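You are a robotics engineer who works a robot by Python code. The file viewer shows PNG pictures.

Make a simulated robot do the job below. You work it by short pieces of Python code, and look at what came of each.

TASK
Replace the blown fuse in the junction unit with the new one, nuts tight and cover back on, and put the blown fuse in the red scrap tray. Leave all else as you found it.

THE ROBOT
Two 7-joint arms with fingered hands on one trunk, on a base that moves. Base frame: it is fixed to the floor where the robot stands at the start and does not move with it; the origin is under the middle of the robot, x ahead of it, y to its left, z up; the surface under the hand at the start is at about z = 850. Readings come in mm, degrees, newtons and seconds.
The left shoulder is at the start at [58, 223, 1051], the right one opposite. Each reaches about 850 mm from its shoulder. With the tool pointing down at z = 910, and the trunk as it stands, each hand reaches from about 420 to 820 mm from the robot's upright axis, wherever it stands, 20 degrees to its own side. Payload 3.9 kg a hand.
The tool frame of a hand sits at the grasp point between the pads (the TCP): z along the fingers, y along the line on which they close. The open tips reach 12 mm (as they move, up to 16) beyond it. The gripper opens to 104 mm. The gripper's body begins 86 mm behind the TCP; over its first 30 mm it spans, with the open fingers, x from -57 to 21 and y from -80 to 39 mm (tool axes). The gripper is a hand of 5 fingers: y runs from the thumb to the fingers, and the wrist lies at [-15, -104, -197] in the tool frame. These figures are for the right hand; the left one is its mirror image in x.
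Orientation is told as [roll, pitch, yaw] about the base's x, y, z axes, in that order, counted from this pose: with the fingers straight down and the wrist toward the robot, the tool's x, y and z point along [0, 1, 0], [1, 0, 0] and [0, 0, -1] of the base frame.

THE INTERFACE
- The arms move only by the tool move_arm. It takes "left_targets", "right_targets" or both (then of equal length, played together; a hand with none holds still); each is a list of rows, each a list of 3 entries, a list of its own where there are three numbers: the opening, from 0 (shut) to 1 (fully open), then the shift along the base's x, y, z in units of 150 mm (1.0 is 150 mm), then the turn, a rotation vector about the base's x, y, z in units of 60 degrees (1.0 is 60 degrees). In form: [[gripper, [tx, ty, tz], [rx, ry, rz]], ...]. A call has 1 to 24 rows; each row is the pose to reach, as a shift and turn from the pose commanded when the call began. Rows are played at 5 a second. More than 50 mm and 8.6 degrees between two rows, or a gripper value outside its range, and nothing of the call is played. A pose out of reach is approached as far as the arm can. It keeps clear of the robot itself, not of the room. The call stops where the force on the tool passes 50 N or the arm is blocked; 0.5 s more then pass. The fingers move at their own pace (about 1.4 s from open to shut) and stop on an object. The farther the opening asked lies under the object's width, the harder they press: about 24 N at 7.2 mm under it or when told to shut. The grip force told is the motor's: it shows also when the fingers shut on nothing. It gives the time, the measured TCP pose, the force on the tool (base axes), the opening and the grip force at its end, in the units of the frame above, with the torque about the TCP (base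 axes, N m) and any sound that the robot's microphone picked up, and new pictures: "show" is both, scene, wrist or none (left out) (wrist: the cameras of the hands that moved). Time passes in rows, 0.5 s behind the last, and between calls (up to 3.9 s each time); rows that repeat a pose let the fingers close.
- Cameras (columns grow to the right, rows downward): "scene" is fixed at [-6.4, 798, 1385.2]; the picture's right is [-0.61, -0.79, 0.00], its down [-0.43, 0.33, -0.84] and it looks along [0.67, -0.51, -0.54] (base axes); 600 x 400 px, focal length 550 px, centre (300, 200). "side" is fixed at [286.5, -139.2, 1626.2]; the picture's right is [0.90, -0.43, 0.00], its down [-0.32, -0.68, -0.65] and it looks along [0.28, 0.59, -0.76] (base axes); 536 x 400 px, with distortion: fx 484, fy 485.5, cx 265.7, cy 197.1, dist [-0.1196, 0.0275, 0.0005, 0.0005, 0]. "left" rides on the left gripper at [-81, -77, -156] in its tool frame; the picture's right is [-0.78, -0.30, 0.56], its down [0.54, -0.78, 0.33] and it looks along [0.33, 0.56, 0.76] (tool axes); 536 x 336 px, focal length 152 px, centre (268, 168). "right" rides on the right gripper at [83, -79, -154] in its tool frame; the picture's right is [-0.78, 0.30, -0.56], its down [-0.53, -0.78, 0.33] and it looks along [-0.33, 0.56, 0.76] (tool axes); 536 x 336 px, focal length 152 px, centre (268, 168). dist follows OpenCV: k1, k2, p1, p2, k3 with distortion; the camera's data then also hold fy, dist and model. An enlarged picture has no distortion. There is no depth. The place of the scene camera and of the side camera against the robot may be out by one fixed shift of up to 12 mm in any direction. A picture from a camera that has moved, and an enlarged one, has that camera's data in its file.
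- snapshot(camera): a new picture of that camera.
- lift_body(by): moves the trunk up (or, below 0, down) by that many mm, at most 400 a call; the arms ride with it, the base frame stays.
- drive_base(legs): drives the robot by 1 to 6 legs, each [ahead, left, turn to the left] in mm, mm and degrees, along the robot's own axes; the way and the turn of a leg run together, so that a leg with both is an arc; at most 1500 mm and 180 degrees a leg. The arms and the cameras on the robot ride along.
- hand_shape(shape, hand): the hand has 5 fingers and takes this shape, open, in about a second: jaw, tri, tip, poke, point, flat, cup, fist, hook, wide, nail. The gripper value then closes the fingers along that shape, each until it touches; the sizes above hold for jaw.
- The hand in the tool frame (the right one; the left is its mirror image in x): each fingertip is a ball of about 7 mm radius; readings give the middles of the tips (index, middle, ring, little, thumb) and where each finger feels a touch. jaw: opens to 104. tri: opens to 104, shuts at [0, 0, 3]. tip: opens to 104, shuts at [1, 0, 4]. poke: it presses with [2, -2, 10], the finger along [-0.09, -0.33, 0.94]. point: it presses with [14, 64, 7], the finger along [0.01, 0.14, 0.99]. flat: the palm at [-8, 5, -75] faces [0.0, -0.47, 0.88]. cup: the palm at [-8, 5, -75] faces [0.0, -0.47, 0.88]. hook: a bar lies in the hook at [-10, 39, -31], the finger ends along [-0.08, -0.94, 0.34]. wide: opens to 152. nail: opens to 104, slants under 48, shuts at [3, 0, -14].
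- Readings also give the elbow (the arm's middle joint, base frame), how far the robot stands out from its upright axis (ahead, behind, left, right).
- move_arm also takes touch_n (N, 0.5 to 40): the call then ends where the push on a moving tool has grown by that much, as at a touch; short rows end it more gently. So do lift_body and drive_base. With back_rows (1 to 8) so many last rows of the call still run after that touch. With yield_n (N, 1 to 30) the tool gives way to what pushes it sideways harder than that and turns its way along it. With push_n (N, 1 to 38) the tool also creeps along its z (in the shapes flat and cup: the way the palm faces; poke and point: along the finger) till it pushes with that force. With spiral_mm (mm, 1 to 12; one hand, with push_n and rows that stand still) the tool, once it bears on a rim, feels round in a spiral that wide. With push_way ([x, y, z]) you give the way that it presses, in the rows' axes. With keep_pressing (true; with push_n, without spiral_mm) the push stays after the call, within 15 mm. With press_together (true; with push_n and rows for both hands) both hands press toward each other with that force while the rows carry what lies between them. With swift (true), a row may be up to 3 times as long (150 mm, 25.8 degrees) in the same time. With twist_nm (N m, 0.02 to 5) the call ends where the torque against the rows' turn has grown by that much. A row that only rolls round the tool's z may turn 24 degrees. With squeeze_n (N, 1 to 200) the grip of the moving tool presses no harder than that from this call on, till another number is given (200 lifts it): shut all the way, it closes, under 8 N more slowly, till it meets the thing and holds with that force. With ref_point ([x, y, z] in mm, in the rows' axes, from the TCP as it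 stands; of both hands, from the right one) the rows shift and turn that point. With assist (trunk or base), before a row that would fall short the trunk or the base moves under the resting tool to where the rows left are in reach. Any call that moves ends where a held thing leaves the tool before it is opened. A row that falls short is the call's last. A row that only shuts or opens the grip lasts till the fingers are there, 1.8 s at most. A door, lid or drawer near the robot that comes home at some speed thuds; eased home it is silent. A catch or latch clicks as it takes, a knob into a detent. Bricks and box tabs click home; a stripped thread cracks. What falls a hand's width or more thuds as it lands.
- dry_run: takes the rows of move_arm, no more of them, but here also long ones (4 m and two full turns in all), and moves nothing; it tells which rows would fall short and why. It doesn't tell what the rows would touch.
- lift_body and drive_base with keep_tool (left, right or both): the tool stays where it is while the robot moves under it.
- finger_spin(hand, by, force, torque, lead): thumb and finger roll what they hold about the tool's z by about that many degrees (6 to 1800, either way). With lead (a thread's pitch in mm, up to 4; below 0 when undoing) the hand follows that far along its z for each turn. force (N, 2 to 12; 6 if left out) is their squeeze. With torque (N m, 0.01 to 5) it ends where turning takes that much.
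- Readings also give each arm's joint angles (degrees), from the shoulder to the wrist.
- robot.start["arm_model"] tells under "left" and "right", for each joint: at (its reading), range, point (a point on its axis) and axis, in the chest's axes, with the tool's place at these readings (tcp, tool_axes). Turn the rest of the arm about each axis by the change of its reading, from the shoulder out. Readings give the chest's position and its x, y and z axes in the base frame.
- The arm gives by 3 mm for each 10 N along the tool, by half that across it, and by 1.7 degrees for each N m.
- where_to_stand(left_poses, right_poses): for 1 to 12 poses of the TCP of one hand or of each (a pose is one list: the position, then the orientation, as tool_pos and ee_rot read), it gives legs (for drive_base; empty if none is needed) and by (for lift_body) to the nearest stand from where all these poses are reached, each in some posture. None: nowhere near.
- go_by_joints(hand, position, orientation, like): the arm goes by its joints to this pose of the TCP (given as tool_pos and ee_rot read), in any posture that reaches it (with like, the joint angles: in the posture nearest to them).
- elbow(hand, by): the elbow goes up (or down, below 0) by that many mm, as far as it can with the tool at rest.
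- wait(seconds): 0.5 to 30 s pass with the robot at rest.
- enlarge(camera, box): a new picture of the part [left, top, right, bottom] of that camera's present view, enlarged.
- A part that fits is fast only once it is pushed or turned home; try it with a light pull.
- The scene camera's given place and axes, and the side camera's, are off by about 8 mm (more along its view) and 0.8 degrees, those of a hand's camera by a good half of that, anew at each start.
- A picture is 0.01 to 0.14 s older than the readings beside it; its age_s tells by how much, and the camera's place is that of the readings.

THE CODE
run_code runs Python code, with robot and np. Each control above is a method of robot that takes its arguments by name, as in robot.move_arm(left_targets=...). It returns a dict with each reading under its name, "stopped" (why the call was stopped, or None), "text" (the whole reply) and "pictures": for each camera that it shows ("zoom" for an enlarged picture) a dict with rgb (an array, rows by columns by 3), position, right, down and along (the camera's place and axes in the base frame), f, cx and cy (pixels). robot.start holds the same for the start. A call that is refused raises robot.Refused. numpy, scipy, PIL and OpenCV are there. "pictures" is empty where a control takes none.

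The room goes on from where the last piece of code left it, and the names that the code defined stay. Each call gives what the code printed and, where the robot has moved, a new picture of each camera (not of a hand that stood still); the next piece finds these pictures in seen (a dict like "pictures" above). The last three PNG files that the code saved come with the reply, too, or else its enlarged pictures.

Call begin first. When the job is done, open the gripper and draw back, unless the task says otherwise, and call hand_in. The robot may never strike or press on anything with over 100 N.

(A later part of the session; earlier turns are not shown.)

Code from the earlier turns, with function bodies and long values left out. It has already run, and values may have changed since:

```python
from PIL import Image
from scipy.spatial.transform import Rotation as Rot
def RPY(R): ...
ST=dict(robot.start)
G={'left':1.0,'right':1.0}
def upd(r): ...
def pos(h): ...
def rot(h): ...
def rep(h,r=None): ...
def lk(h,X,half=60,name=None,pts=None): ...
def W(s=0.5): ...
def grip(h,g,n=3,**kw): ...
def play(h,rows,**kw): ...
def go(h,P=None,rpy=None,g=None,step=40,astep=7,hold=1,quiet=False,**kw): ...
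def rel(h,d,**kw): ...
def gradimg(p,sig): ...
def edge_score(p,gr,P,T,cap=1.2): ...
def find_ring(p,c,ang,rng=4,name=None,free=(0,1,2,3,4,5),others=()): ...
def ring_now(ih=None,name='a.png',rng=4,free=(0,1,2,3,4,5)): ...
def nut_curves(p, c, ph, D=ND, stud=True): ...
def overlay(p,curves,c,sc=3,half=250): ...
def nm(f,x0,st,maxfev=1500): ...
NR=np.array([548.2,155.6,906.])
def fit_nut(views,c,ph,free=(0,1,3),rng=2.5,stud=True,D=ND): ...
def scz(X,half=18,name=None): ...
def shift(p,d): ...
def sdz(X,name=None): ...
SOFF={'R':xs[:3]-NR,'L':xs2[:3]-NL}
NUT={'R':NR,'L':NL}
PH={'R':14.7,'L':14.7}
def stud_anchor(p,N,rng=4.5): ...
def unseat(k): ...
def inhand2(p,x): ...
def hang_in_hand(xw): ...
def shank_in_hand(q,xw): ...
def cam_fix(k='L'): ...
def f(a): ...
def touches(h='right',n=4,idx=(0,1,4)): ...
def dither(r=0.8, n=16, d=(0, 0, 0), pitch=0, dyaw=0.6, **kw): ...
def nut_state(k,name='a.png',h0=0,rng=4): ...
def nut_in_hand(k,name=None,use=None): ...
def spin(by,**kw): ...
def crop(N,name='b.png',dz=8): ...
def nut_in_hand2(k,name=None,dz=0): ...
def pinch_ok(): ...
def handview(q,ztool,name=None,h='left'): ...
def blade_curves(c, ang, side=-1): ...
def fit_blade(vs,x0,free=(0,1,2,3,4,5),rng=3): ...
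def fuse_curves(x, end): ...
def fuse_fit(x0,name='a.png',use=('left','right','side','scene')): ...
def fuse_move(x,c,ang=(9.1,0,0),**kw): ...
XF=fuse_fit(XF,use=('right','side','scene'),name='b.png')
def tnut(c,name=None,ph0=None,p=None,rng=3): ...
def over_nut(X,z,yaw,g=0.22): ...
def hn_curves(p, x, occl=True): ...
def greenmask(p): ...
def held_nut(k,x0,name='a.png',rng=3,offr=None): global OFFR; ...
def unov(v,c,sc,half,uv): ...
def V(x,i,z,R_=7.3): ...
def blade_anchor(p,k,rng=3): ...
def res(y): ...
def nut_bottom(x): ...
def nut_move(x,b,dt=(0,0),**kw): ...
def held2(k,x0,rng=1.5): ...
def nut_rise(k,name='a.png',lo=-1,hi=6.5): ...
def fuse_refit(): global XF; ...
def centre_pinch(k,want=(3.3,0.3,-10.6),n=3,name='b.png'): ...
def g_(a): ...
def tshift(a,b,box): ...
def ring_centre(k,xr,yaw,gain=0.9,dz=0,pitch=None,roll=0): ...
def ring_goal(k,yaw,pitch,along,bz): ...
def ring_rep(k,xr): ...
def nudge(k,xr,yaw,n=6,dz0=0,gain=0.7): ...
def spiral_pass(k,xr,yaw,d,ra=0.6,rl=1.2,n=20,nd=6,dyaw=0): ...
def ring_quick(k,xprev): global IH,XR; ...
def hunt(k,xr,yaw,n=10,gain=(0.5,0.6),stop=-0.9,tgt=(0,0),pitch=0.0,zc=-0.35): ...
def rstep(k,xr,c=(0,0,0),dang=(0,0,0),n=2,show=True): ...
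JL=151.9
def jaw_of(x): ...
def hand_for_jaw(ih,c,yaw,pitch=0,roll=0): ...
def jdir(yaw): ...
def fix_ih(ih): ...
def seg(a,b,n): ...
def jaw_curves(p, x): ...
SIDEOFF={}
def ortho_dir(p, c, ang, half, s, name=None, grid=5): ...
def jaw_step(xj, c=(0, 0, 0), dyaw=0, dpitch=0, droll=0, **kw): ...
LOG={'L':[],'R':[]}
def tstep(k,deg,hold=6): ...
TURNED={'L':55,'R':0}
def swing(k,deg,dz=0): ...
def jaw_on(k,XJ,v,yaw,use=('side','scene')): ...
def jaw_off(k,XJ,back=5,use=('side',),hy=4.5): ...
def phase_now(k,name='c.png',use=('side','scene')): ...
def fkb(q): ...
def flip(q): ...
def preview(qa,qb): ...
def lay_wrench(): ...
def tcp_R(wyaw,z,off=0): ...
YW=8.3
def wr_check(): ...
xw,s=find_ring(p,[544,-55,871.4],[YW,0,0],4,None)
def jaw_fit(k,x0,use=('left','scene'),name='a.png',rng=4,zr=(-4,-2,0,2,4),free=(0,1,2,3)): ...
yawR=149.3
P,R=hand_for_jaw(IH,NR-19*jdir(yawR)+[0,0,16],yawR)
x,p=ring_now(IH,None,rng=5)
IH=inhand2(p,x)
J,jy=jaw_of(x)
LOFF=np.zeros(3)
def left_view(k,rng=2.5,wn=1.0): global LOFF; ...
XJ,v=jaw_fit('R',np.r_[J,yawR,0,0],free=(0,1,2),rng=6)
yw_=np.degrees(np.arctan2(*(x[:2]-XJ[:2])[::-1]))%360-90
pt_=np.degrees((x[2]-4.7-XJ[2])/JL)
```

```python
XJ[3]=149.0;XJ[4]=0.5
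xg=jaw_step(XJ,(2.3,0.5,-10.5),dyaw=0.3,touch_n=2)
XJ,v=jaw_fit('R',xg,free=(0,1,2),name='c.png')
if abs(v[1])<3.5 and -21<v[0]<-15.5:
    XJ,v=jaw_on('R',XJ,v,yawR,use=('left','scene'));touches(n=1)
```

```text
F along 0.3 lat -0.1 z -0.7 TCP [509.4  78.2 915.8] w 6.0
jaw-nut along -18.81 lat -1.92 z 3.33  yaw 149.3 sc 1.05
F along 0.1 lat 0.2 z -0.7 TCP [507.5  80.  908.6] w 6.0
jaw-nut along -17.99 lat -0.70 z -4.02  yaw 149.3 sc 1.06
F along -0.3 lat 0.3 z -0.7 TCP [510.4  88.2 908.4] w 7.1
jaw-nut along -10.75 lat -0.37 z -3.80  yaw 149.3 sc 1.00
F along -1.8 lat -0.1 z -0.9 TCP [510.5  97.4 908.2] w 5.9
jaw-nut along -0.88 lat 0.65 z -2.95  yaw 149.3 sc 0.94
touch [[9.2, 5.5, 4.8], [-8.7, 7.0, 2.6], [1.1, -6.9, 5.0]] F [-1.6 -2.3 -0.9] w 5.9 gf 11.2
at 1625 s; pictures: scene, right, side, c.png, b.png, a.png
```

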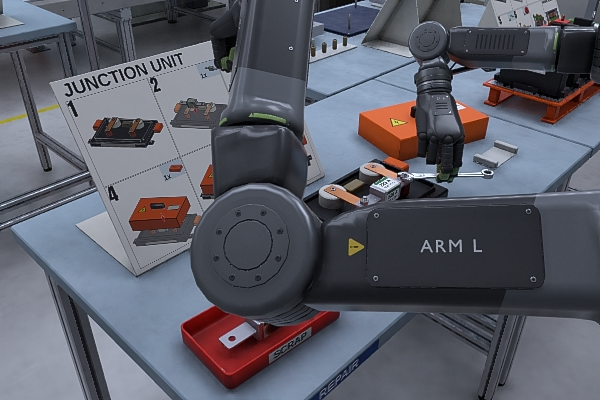

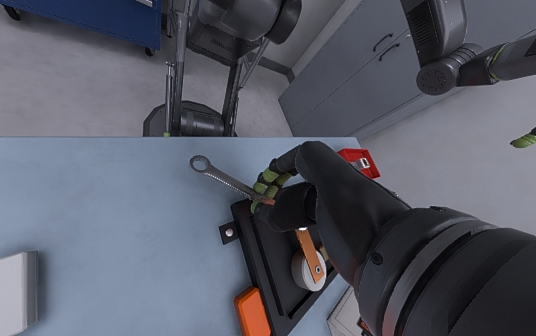

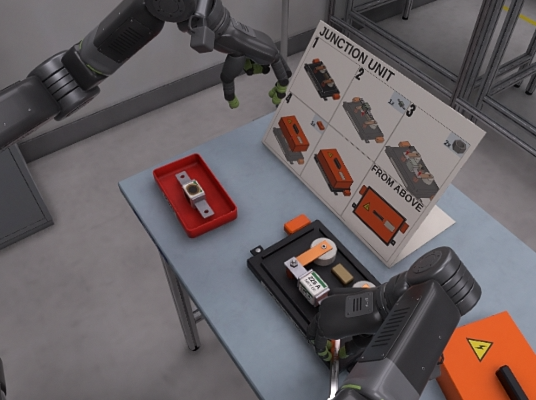

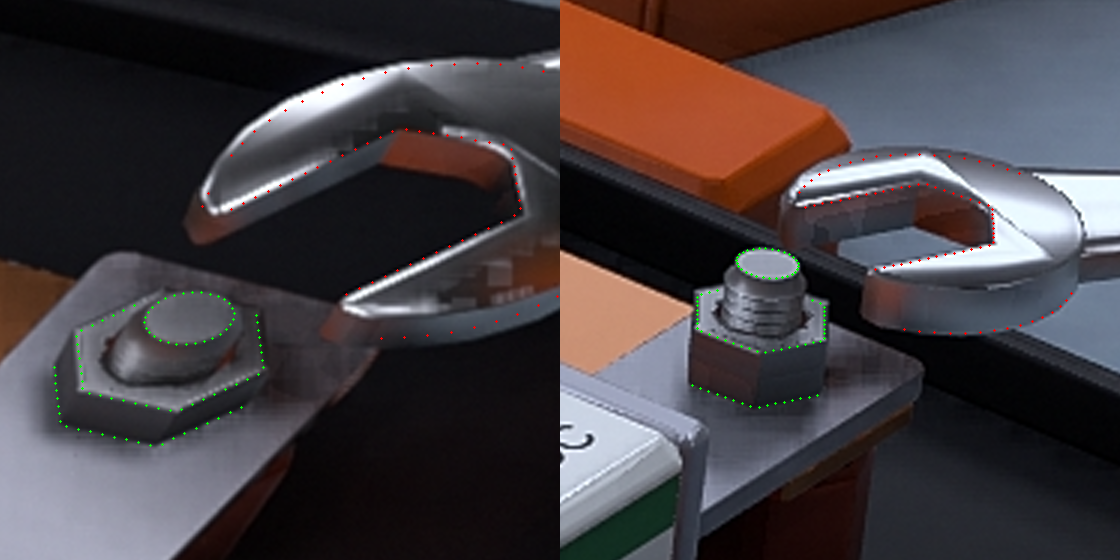

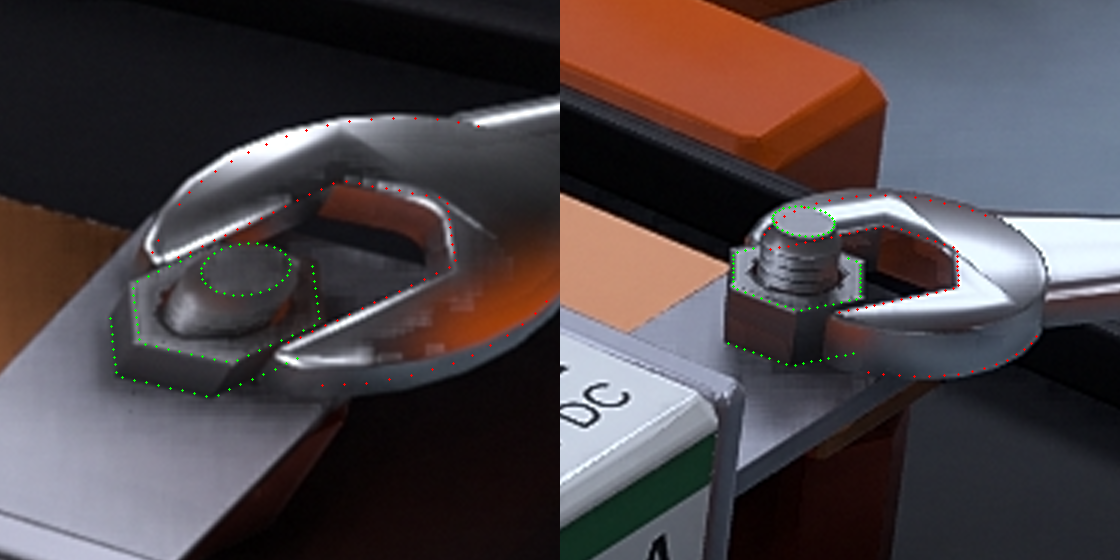

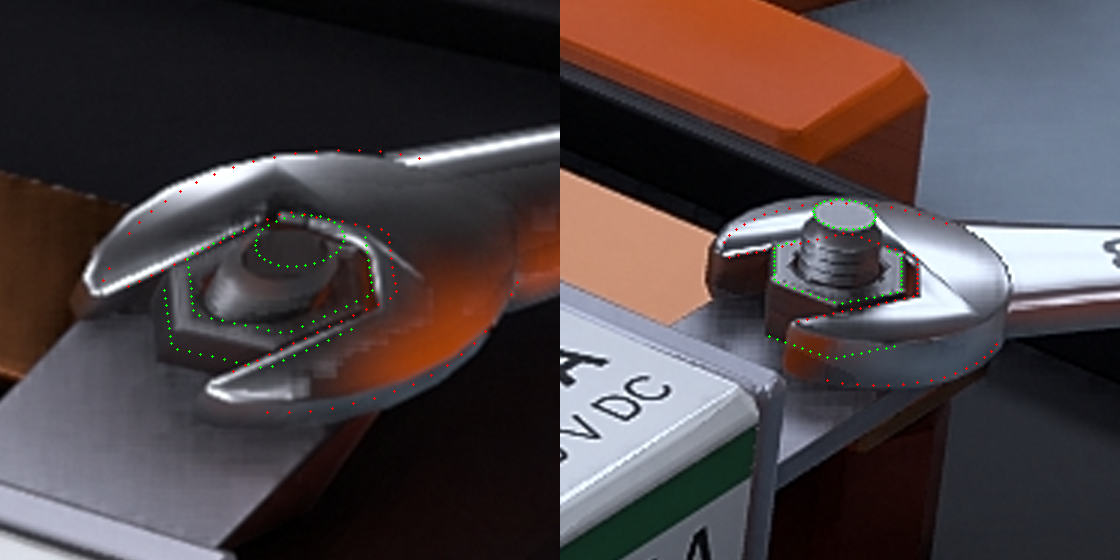

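```python
ARM=rot('right').T@(np.r_[NR[:2],903]-pos('right'));print(ARM);ARM[1]=np.clip(ARM[1],-1,2)
def tstep2(k,deg,hold=6):
    r,tq,snd=tstep(k,deg,hold)
    fx=r['Ft'][0]
    if abs(fx-0.5)>1.8: rel('right',rot('right')[:,0]*[1,1,0]*np.clip((fx-0.5)*0.3,-1,1),quiet=True,hold=1)
    return r,tq,snd
for i in range(6):
    r,tq,snd=tstep2('R',-8)
    if tq>0.4 or r['stopped'] or r['short'] or snd: break
print(LOG['R'])
xg=np.r_[NR[:2],903,yawR-8*(i+1),0,0]
XJ,v=jaw_fit('R',xg,use=('scene',),free=(0,1,3),zr=(0,),rng=2);touches(n=1);print(ST['right_joint angles'])
```

```text
[-69.4   1.    4.2]
yaw 138.2 F tool [ 1.2 -1.3  0.8] Mz 0.0 torque 0.09 w 5.9 gf 10.8 tipsy [[10.2, 5.0], [12.4, 4.2], [-11.7, 3.0]]  
yaw 130.6 F tool [ 2.4 -1.5  0.8] Mz 0.0 torque 0.10 w 5.9 gf 11.1 tipsy [[10.2, 5.0], [12.4, 4.2], [-11.7, 3.0]]  
yaw 122.6 F tool [ 2.1 -1.9  0.6] Mz 0.0 torque 0.13 w 6.0 gf 10.6 tipsy [[9.5, 3.9], [11.1, 3.7], [-13.2, 2.8]]  
yaw 114.2 F tool [ 3.  -2.3  0.7] Mz -0.03 torque 0.12 w 6.0 gf 11.0 tipsy [[9.5, 3.9], [11.1, 3.7], [-13.2, 2.8]]  
yaw 106.2 F tool [ 0.8 -2.8  0.7] Mz 0.0 torque 0.19 w 5.9 gf 11.2 tipsy [[9.9, 3.8], [11.1, 3.7], [-12.9, 2.9]]  
yaw 98.4 F tool [ 1.1 -3.1  0.4] Mz 0.0 torque 0.21 w 6.0 gf 11.1 tipsy [[9.9, 3.8], [11.1, 3.7], [-12.9, 2.9]]  
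[(138.2, np.float64(0.09), 0.0), (130.6, np.float64(0.1), 0.0), (122.6, np.float64(0.13), 0.0), (114.2, np.float64(0.15), -0.03), (106.2, np.float64(0.19), 0.0), (98.4, np.float64(0.21), 0.0)]
jaw-nut along -1.54 lat 1.15 z -3.00  yaw 101.9 sc 0.99
touch [[9.0, 4.9, 4.3], [-8.3, 6.2, 2.7], [0.3, -8.1, 3.8]] F [-0.6 -2.8 -0.1] w 6.0 gf 10.5
[78.3, 31.2, -86.0, 80.8, 112.7, -62.0, -58.2]
at 1644 s; pictures: scene, right, side, a.png
```

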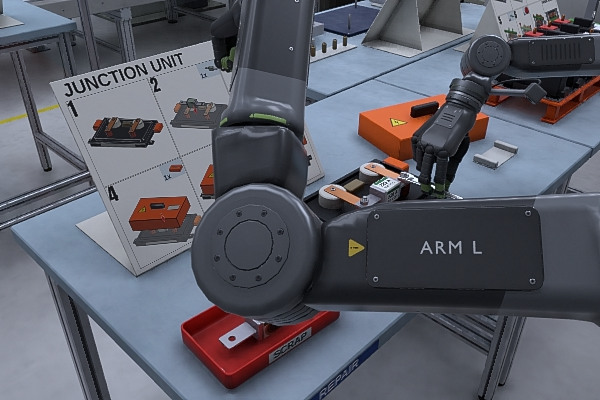

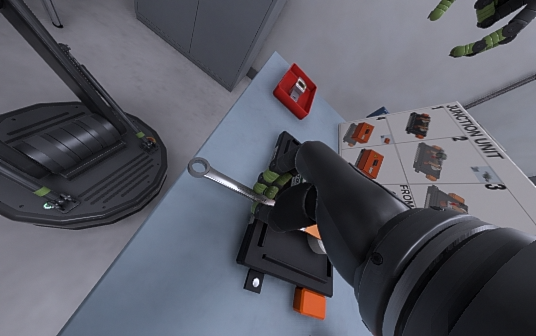

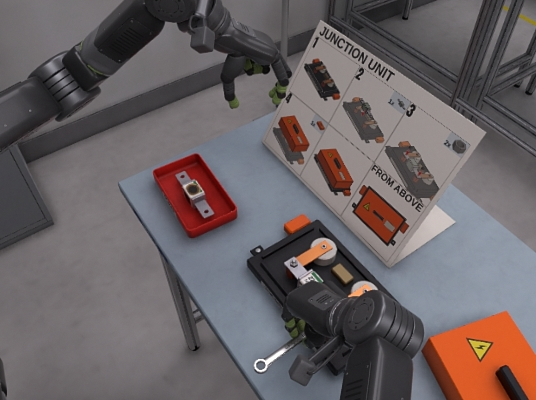

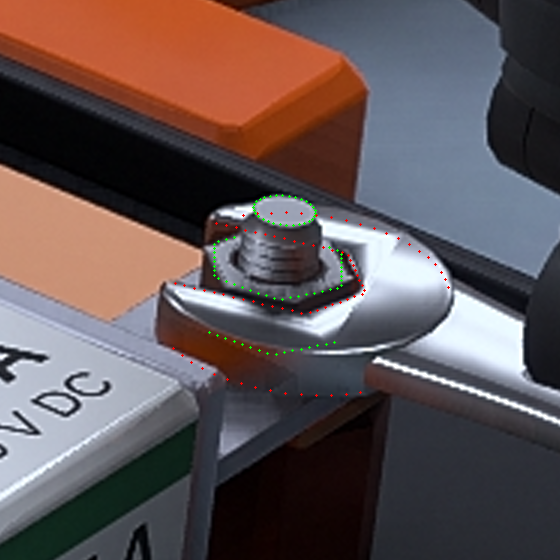

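```python
for i in range(4):
    r,tq,snd=tstep2('R',-7)
    if tq>0.5 or r['stopped'] or r['short'] or snd: break
print(LOG['R'][6:])
xg=np.r_[NR[:2],903,XJ[3]-7*(i+1),0,0]
XJ,v=jaw_fit('R',xg,use=('left','scene'),free=(0,1),zr=(0,),rng=2);touches(n=1);print(ST['right_joint angles'])
sdz(NR+[0,0,8],'b.png');
```

```text
yaw 91.1 F tool [ 1.8 -3.4  0.8] Mz 0.01 torque 0.24 w 6.0 gf 11.4 tipsy [[9.9, 3.8], [11.1, 3.7], [-12.9, 2.9]]  
yaw 84.4 F tool [ 2.9 -3.7  0.1] Mz 0.03 torque 0.28 w 6.9 gf 11.5 tipsy [[9.9, 3.8], [11.1, 3.7], [-12.9, 2.9]]  
yaw 77.5 F tool [ 2.4 -4.5  0.1] Mz 0.02 torque 0.33 w 6.9 gf 10.8 tipsy [[9.9, 3.8], [11.1, 3.7], [-12.9, 2.9]]  
yaw 70.3 F tool [ 1.5 -4.7  0.3] Mz 0.02 torque 0.34 w 6.4 gf 11.0 tipsy [[9.8, 3.6], [11.1, 3.7], [-12.9, 2.9]]  
[(91.1, np.float64(0.23), 0.01), (84.4, np.float64(0.25), 0.03), (77.5, np.float64(0.31), 0.02), (70.3, np.float64(0.32), 0.02)]
jaw-nut along 0.46 lat -0.29 z -3.00  yaw 73.9 sc 0.62
touch [[7.5, 5.1, 4.1], [-9.3, 6.3, 3.5], [-0.9, -7.8, 4.2]] F [-2.9 -3.7 -0.2] w 6.4 gf 12.2
[83.4, 32.7, -95.3, 94.2, 90.9, -42.3, -12.0]
at 1656 s; pictures: scene, right, side, a.png, b.png
```

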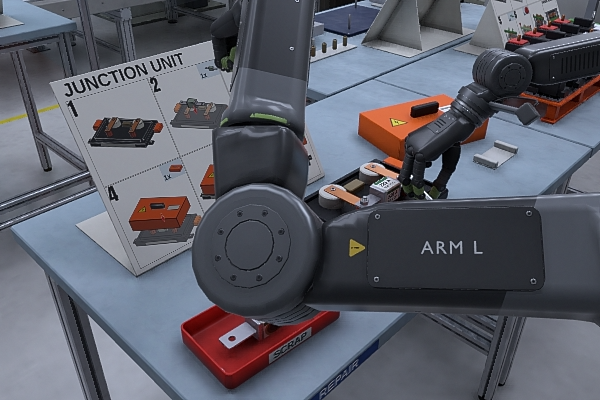

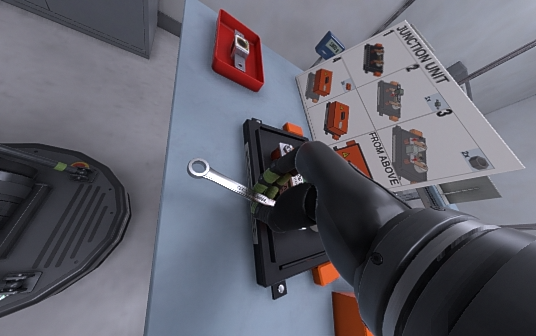

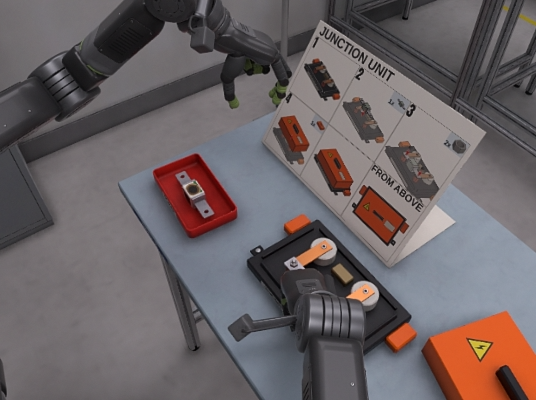

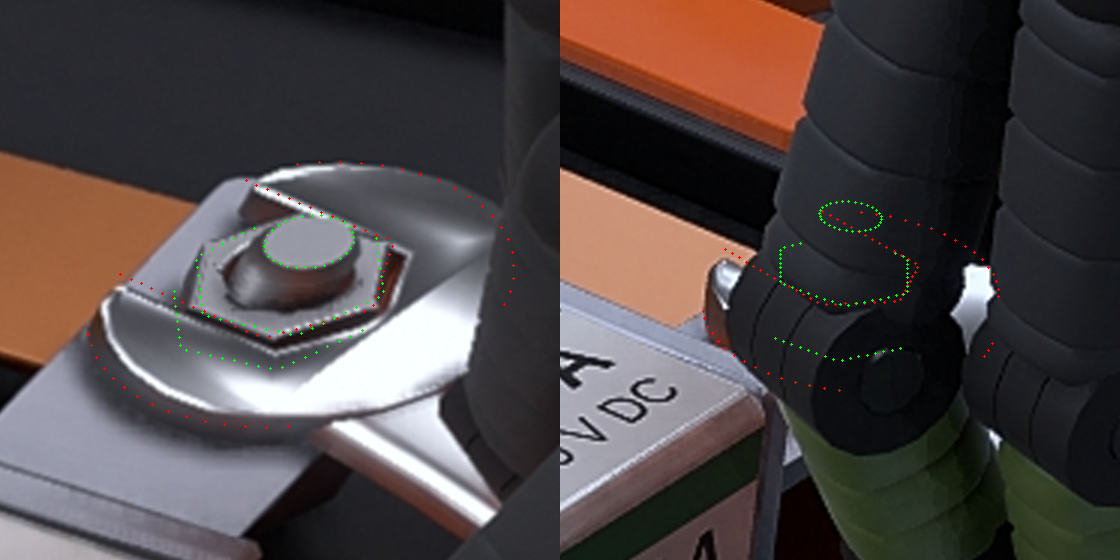

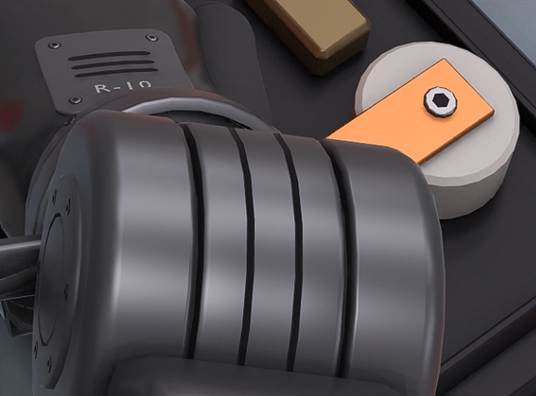

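```python
PH['R']=3.0
XJ,v=jaw_off('R',XJ,back=5,use=('left',),hy=-2.3)
if v[0]<-16:
    rel('right',[0,0,6]-1.0*jdir(XJ[3]),step=2,quiet=True)
    swing('R',58)
    w_=left_view('R');xx,s=fit_nut([w_],NR,PH['R'],rng=1);print(xx,s)
    o=phase_now('R',use=('scene',))
```

```text
yaw 75.3 F tool [ 1.6 -0.2  1. ] Mz 0.02 torque 0.03 w 6.3 gf 10.7 tipsy [[10.4, 4.6], [12.1, 4.0], [-12.0, 2.8]]  
F [-2.3  0.2  0. ]
jaw-nut along -0.47 lat -0.65 z -3.00  yaw 77.6 sc 0.94
F along 0.4 lat -0.9 z -0.6 TCP [468.8 169.  907.9] w 6.7
jaw-nut along -8.45 lat -1.43 z -2.70  yaw 77.6 sc 0.86
F along 0.3 lat 0.3 z -0.5 TCP [458.4 168.5 908.7] w 5.1
jaw-nut along -19.40 lat 0.18 z -2.00  yaw 77.6 sc 0.93
right t 1672.9 pos [489.6  85.3 916.3] rot [1.1, -2.0, 133.3] F [-0.5, 0.8, -1.4] M [-0.05, 0.0, 0.01] w 7.8 gf 10.6 stop: None
[548.2 155.7 906.    3.6] 0.8913436518828952
[(np.float64(5.5), np.float64(1.09), [-0.1, 0.2])]
at 1673 s; pictures: scene, right, side, b.png, a.png, c.png
```

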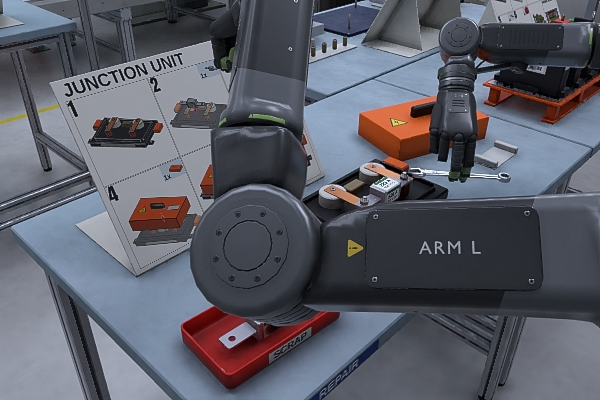

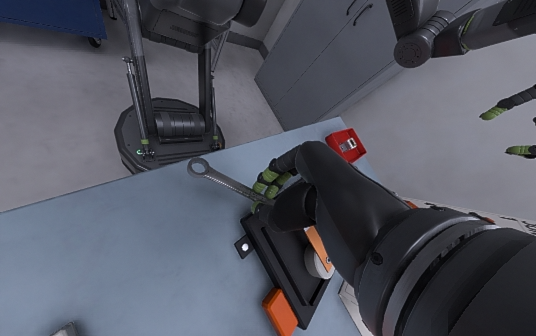

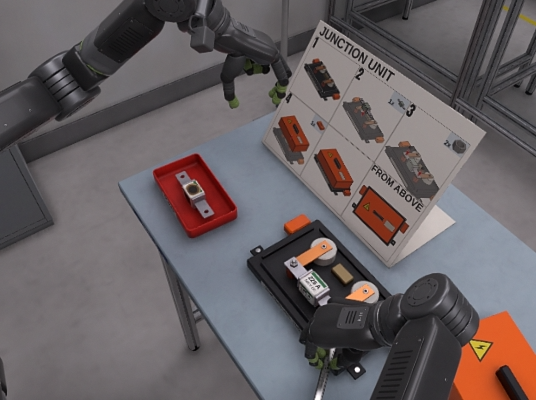

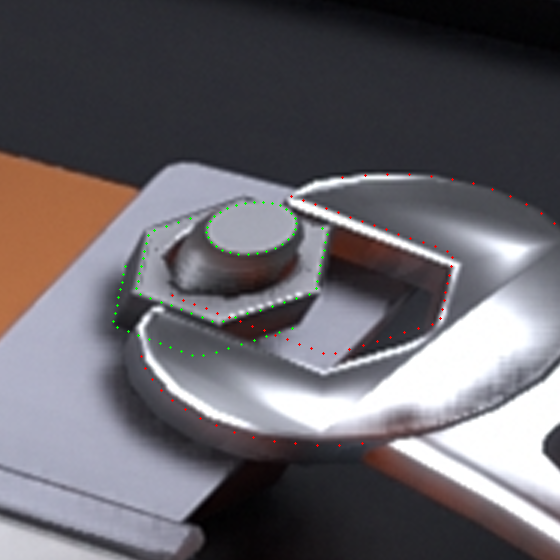

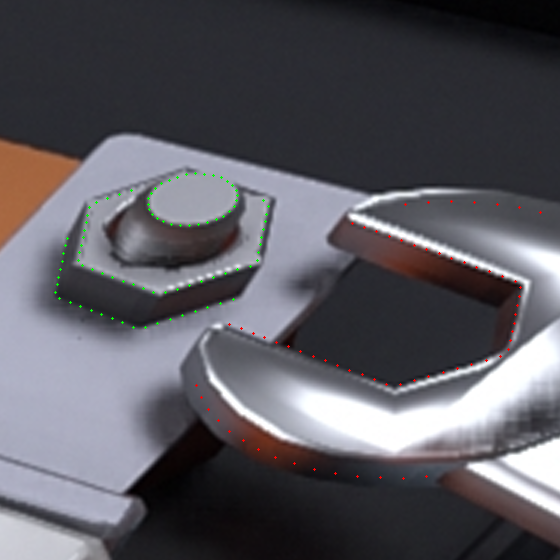

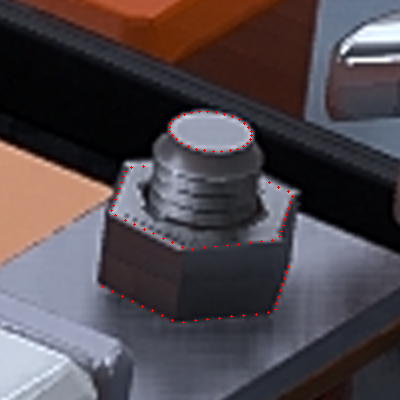

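```python
PH['R']=4.5;TURNED['R']=70;yawR=139.5
swing('R',136.3-ST['right_ee_rot'][2])
x,p=ring_now(IH,None,rng=5);IH=inhand2(p,x)
XJ,v=jaw_fit('R',np.r_[NR-20*jdir(yawR)+[0,0,5],yawR,0,0],free=(0,1,2),rng=5,name='c.png')
yw_=np.degrees(np.arctan2(*(x[:2]-XJ[:2])[::-1]))%360-90;pt_=np.degrees((x[2]-4.7-XJ[2])/JL);print('yaw',yw_,'pitch',pt_)
if abs(yw_-yawR)<2.5 and abs(pt_)<3.5 and v[2]>0.5 and abs(v[1])<4:
    XJ[4]=pt_
    xg=jaw_step(XJ,(0,0,-1),dpitch=(0.3-pt_)*.6);v=v+[0,0,-1]
    XJ,v=jaw_on('R',xg,v,yawR,use=('left','scene'));touches(n=1)
```

```text
right t 1674.1 pos [492.9  83.1 914.4] rot [1.2, -2.3, 136.3] F [0.7, -0.4, -0.8] M [0.0, 0.02, 0.0] w 7.8 gf 11.3 stop: None
ring [ 441.8   19.7  916.2 -218.7   -0.5   -0.3] score 0.70 in hand [81.2 -6.8 -0.4]
jaw-nut along -23.24 lat 0.69 z 3.29  yaw 139.5 sc 1.06
yaw 140.26042501229753 pitch 0.8363031118876468
F along -0.3 lat -0.2 z -0.6 TCP [492.9  82.3 914.4] w 6.3
F along 0.3 lat 0.5 z -0.6 TCP [495.2  87.7 905.9] w 6.4
jaw-nut along -18.77 lat -1.16 z -4.16  yaw 139.5 sc 1.09
right t 1680.1 pos [498.5  90.8 907. ] rot [0.8, -2.4, 136.4] F [0.0, -0.4, -1.1] M [0.03, -0.02, 0.0] w 6.4 gf 11.2 stop: stopped in row 8 (right hand): the force on the tool changed by as much as was asked; the commanded pose now lies on the row's line, as far along as the tool got
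   > right_touch: [[9.6, 5.8, 4.3], [-8.9, 7.4, 3.9], -, -, [-0.7, -7.0, 3.9]]
   > stopped in row 8 (right hand): the force on the tool changed by as much as was asked; the commanded pose now lies on the row's line, as far along as the tool got
F along -0.4 lat -0.2 z -1.1 TCP [496.7  91.2 907.8] w 6.4
jaw-nut along -13.99 lat -0.46 z -4.10  yaw 139.5 sc 1.04
right t 1682.6 pos [498.3  92.4 906.8] rot [0.8, -2.4, 136.4] F [-1.2, -1.8, -0.7] M [0.0, -0.03, 0.0] w 6.4 gf 11.0 stop: stopped in row 7 (right hand): the force on the tool changed by as much as was asked; the commanded pose now lies on the row's line, as far along as the tool got
   > right_touch: [[8.8, 5.8, 3.2], [-9.1, 7.4, 4.3], -, -, [1.3, -6.9, 4.3]]
   > stopped in row 7 (right hand): the force on the tool changed by as much as was asked; the commanded pose now lies on the row's line, as far along as the tool got
F along -2.1 lat 0.3 z -0.7 TCP [498.3  92.3 906.9] w 6.4
jaw-nut along -11.86 lat -0.55 z -3.97  yaw 139.5 sc 0.98
touch [[9.7, 6.5, 2.8], [-9.0, 6.7, 3.8], [1.0, -6.4, 4.3]] F [-1.  -1.7 -0.4] w 6.4 gf 10.5
at 1684 s; pictures: scene, right, side, c.png, b.png, a.png
```

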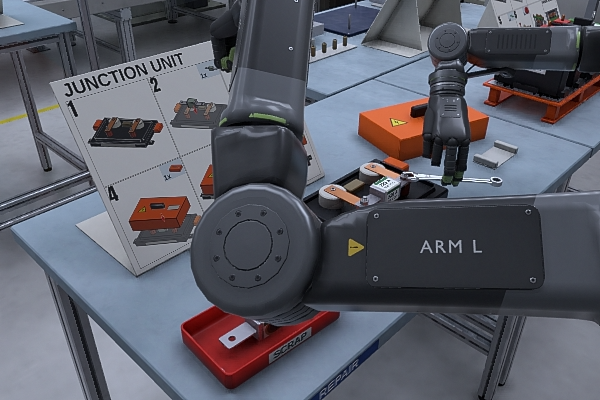

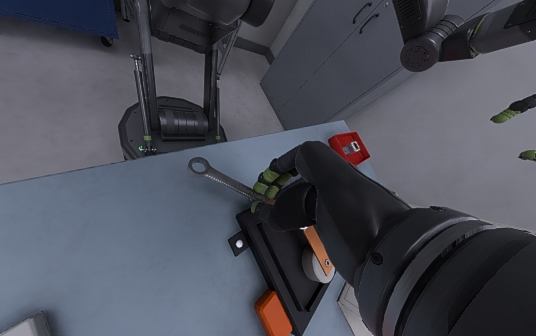

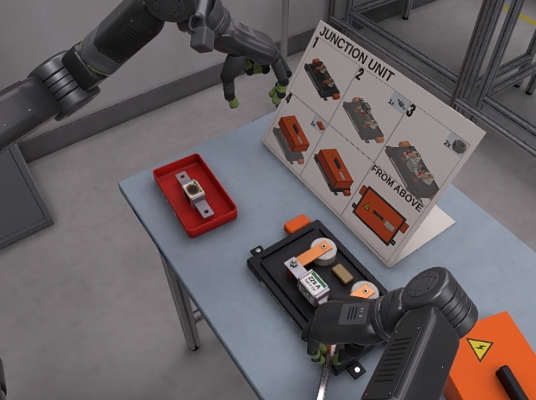

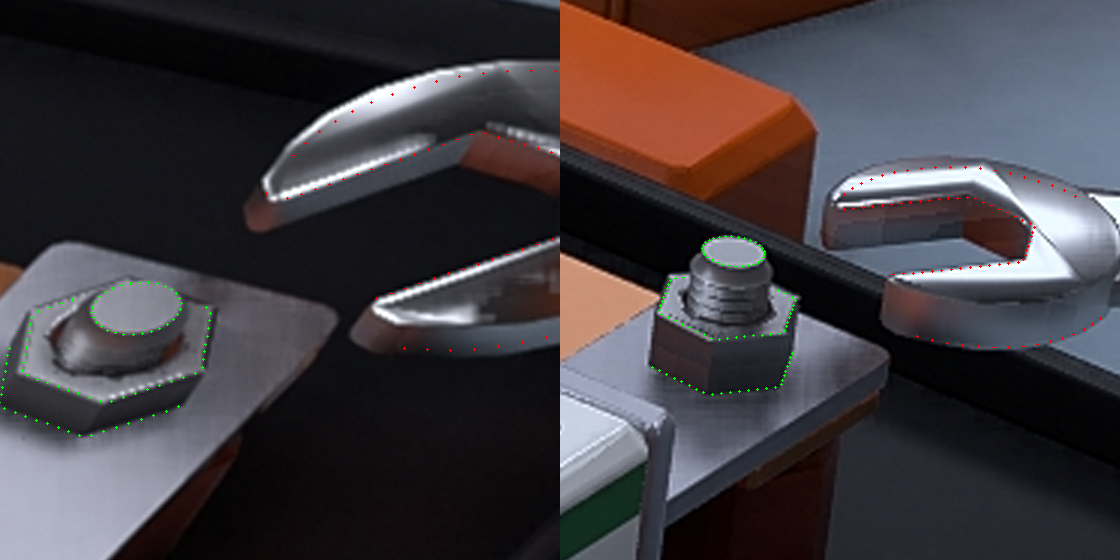

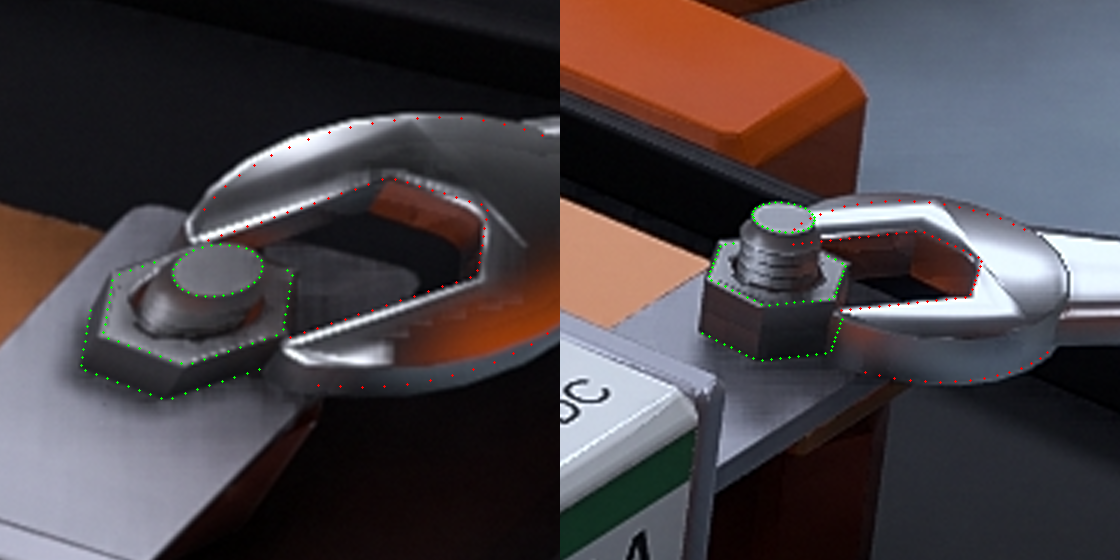

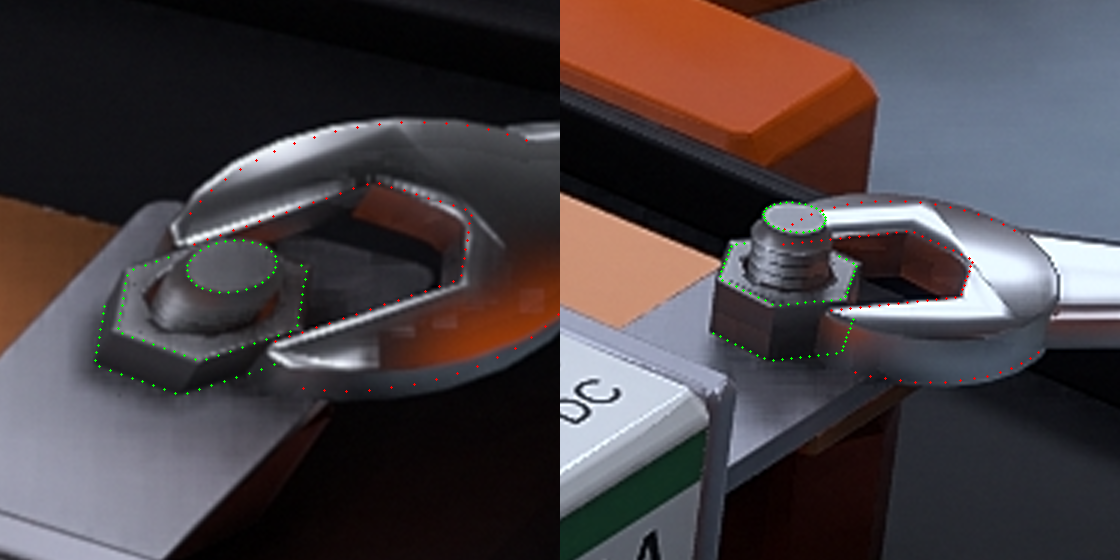

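```python
def jaw_wiggle(xj,along,amp=1.5,n=14,dz=0,**kw):
    j=jdir(xj[3]);arm=xj[:3]-pos('right');rows=[]
    for i in range(1,n+1):
        yw=amp*np.sin(2*np.pi*i/7);dR=Rot.from_euler('z',yw,degrees=True).as_matrix()
        d=along*j*i/n+arm-dR@arm+[0,0,dz*min(1,i/3)];rows.append([G['right'],(d/150).tolist(),[0,0,yw/60]])
    p0=pos('right').copy();r=play('right',rows+[rows[-1]]*3,**kw);print(r['stopped'],r.get('right_mean force'));W()
    return np.r_[(xj[:3]+pos('right')-p0)[:2],903,xj[3:]]
xg=jaw_step(XJ,(-1.0,0,1.4),step=0.7);xg[2]=903
xg=jaw_wiggle(xg,7,touch_n=4)
XJ,v=jaw_fit('R',xg,free=(0,1,2),zr=(-1,0,1));touches(n=1);rep('right')
```

```text
F along 0.1 lat -0.2 z -0.8 TCP [497.6  92.4 908.7] w 6.4
None [0.0, 0.02, -0.62]
jaw-nut along -5.45 lat -0.67 z -2.84  yaw 139.5 sc 1.03
touch [[8.4, 5.6, 3.8], [-9.0, 6.6, 2.6], [0.7, -7.0, 3.9]] F [-0.3  0.5 -0.9] w 6.5 gf 11.2
right t 1689.9 pos [500.7  98.4 907.9] rot [0.8, -2.5, 136.2] F [-0.4, -0.5, -0.6] M [0.01, 0.03, -0.01] w 6.5 gf 11.2 stop: None
at 1690 s; pictures: scene, right, side, a.png
```

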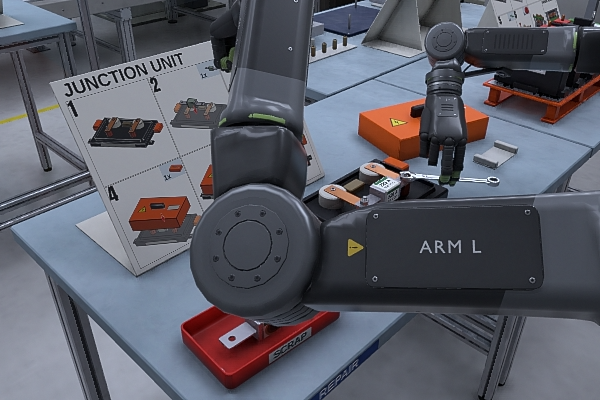

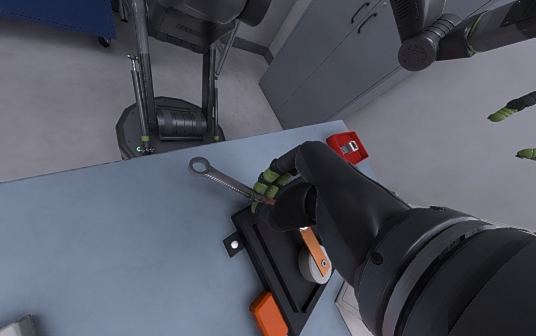

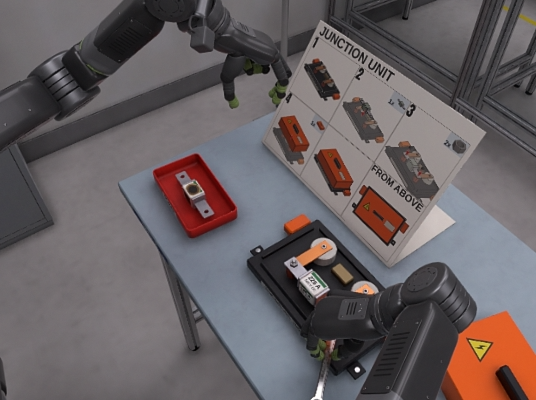

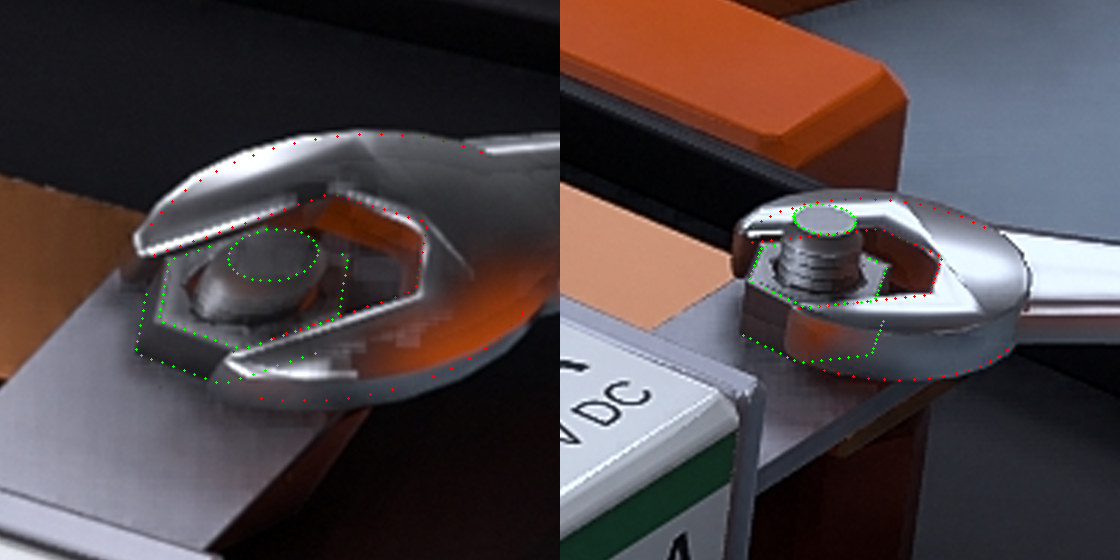

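```python
xg=jaw_wiggle(XJ,4.2,amp=0.7,n=7,dz=-0.4,touch_n=3)
XJ,v=jaw_fit('R',xg,free=(0,1,2),zr=(-1,0,1),name='b.png')
if v[0]>-2.5 and v[2]<-1.8:
    ARM=np.array([-69.6,0.3,4.2])
    LOG['R'].append('stroke 2');n0=len(LOG['R'])
    for i in range(7):
        r,tq,snd=tstep2('R',-7)
        if tq>0.6 or r['stopped'] or r['short'] or snd: break
    print(LOG['R'][n0:])
    xg=np.r_[NR[:2],903,ST['right_ee_rot'][2]+5,0,0]
    XJ,v=jaw_fit('R',xg,use=('left',),free=(0,1,3),zr=(0,),rng=2);touches(n=1)
```

```text
None [-1.25, -1.56, -0.95]
jaw-nut along -1.97 lat -0.83 z -2.66  yaw 139.5 sc 1.01
yaw 129.3 F tool [ 1.6 -3.3  0.4] Mz 0.01 torque 0.24 w 7.5 gf 11.3 tipsy [[10.3, 4.1], [11.9, 2.8], [-13.2, 3.2]]  
yaw 122.2 F tool [ 2.2 -4.7  0.7] Mz 0.06 torque 0.38 w 8.1 gf 11.0 tipsy [[9.2, 4.0], [11.0, 2.9], [-13.7, 3.7]]  
yaw 115.5 F tool [ 2.5 -5.3  1. ] Mz 0.03 torque 0.39 w 6.3 gf 11.2 tipsy [[9.2, 4.0], [11.5, 4.1], [-14.0, 4.1]]  
yaw 108.4 F tool [ 2.  -5.6  0.5] Mz -0.02 torque 0.36 w 7.7 gf 11.0 tipsy [[9.2, 4.0], [11.5, 4.1], [-14.2, 3.1]]  
yaw 101.3 F tool [ 2.1 -6.7  0.5] Mz 0.05 torque 0.51 w 7.7 gf 11.1 tipsy [[9.2, 4.0], [10.2, 3.7], [-14.3, 3.1]]  
yaw 94.2 F tool [ 3.6 -6.9  0.3] Mz 0.04 torque 0.52 w 7.9 gf 11.5 tipsy [[9.6, 4.3], [10.9, 2.7], [-14.1, 2.9]]  
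yaw 87.7 F tool [ 4.  -8.5 -0.1] Mz 0.02 torque 0.61 w 7.9 gf 11.0 tipsy [[9.6, 4.3], [10.9, 2.7], [-14.1, 2.9]]  
[(129.3, np.float64(0.23), 0.01), (122.2, np.float64(0.32), 0.06), (115.5, np.float64(0.36), 0.03), (108.4, np.float64(0.38), -0.02), (101.3, np.float64(0.46), 0.05), (94.2, np.float64(0.48), 0.04), (87.7, np.float64(0.59), 0.02)]
jaw-nut along -0.48 lat -1.80 z -3.00  yaw 93.4 sc 0.86
touch [[7.1, 4.2, 4.4], [-10.0, 5.7, 3.5], [0.8, -8.5, 2.8]] F [-2.6 -8.  -0. ] w 7.3 gf 10.9
at 1714 s; pictures: scene, right, side, b.png, a.png
```

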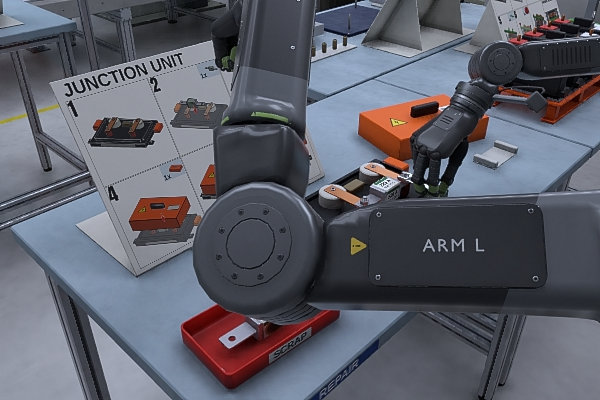

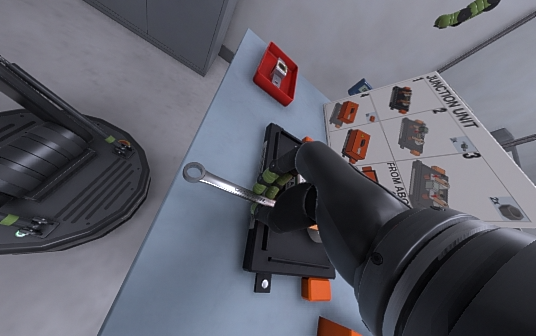

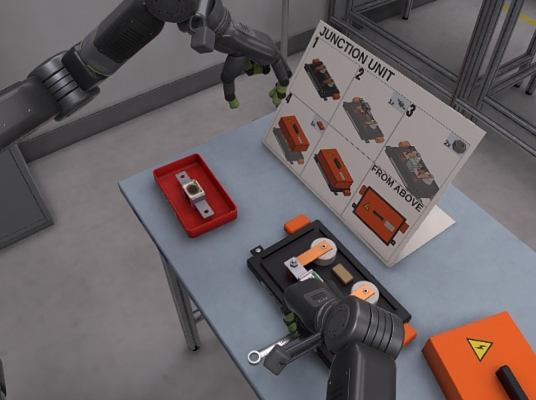

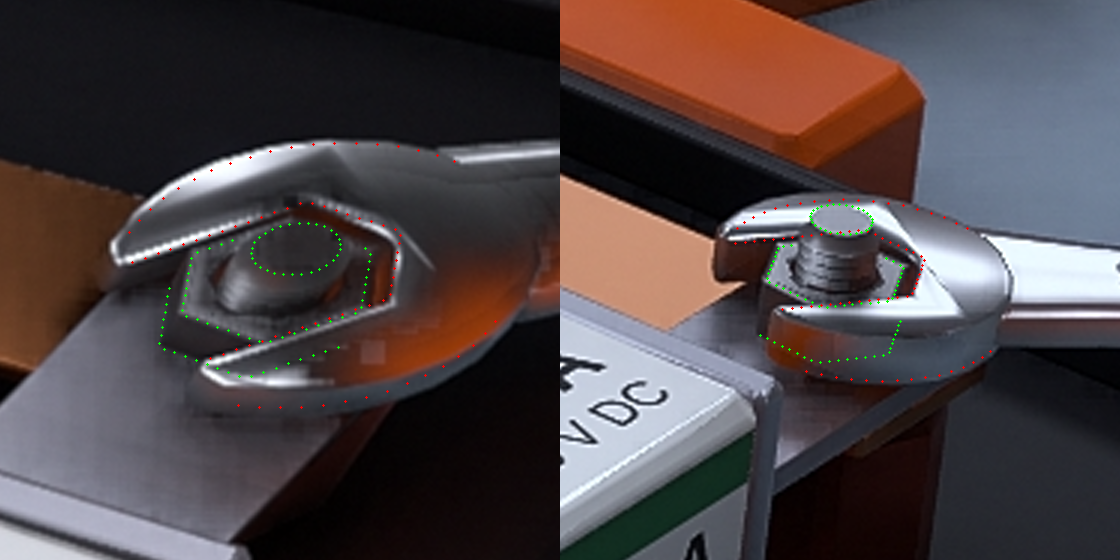

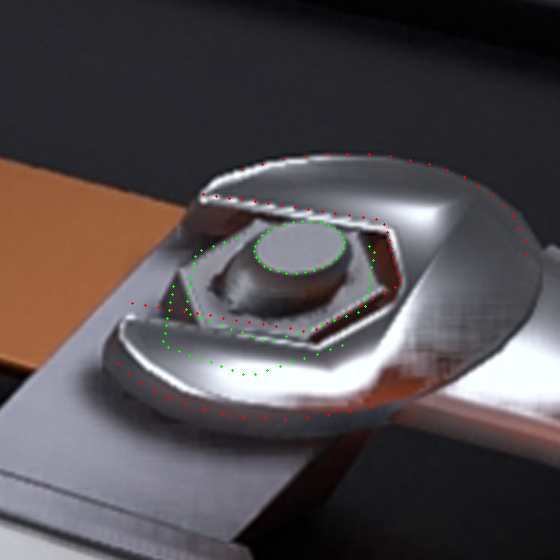

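```python
ARM[1]=3.0;n0=len(LOG['R'])
for i in range(5):
    r,tq,snd=tstep2('R',-5,hold=8)
    if tq>0.68 or r['stopped'] or r['short'] or snd: break
print(LOG['R'][n0:])
xg=np.r_[NR[:2],903,ST['right_ee_rot'][2]+6,0,0]
XJ,v=jaw_fit('R',xg,use=('left',),free=(0,1,3),zr=(0,),rng=2);touches(n=1)
```

```text
yaw 82.3 F tool [ 2.4 -8.4  0.2] Mz 0.0 torque 0.58 w 7.1 gf 10.7 tipsy [[9.2, 3.4], [10.7, 3.4], [-14.0, 3.4]]  
yaw 77.5 F tool [-0.1 -8.5  0.2] Mz 0.01 torque 0.60 w 7.2 gf 11.1 tipsy [[9.2, 3.4], [10.9, 3.8], [-13.8, 3.5]]  
yaw 72.5 F tool [ 0.6 -9.2  0.1] Mz 0.03 torque 0.67 w 7.2 gf 10.7 tipsy [[9.2, 3.4], [10.9, 3.8], [-13.8, 3.5]]  
yaw 67.2 F tool [ 1.1 -9.7 -0.1] Mz 0.03 torque 0.70 w 7.3 gf 11.0 tipsy [[9.2, 3.4], [11.4, 2.3], [-13.8, 3.5]]  
yaw 62.3 F tool [  0.8 -10.    0.5] Mz 0.05 torque 0.74 w 7.3 gf 10.6 tipsy [[9.2, 3.4], [11.4, 2.3], [-13.8, 3.5]]  
[(82.3, np.float64(0.58), 0.0), (77.5, np.float64(0.59), 0.01), (72.5, np.float64(0.64), 0.03), (67.2, np.float64(0.67), 0.03), (62.3, np.float64(0.69), 0.05)]
jaw-nut along -0.54 lat -1.90 z -3.00  yaw 73.0 sc 0.81
touch [[8.3, 3.5, 4.1], [-10.0, 5.7, 2.8], [1.3, -9.3, 3.8]] F [-5.4 -8.3 -1.1] w 7.3 gf 11.1
at 1729 s; pictures: scene, right, side, a.png
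```

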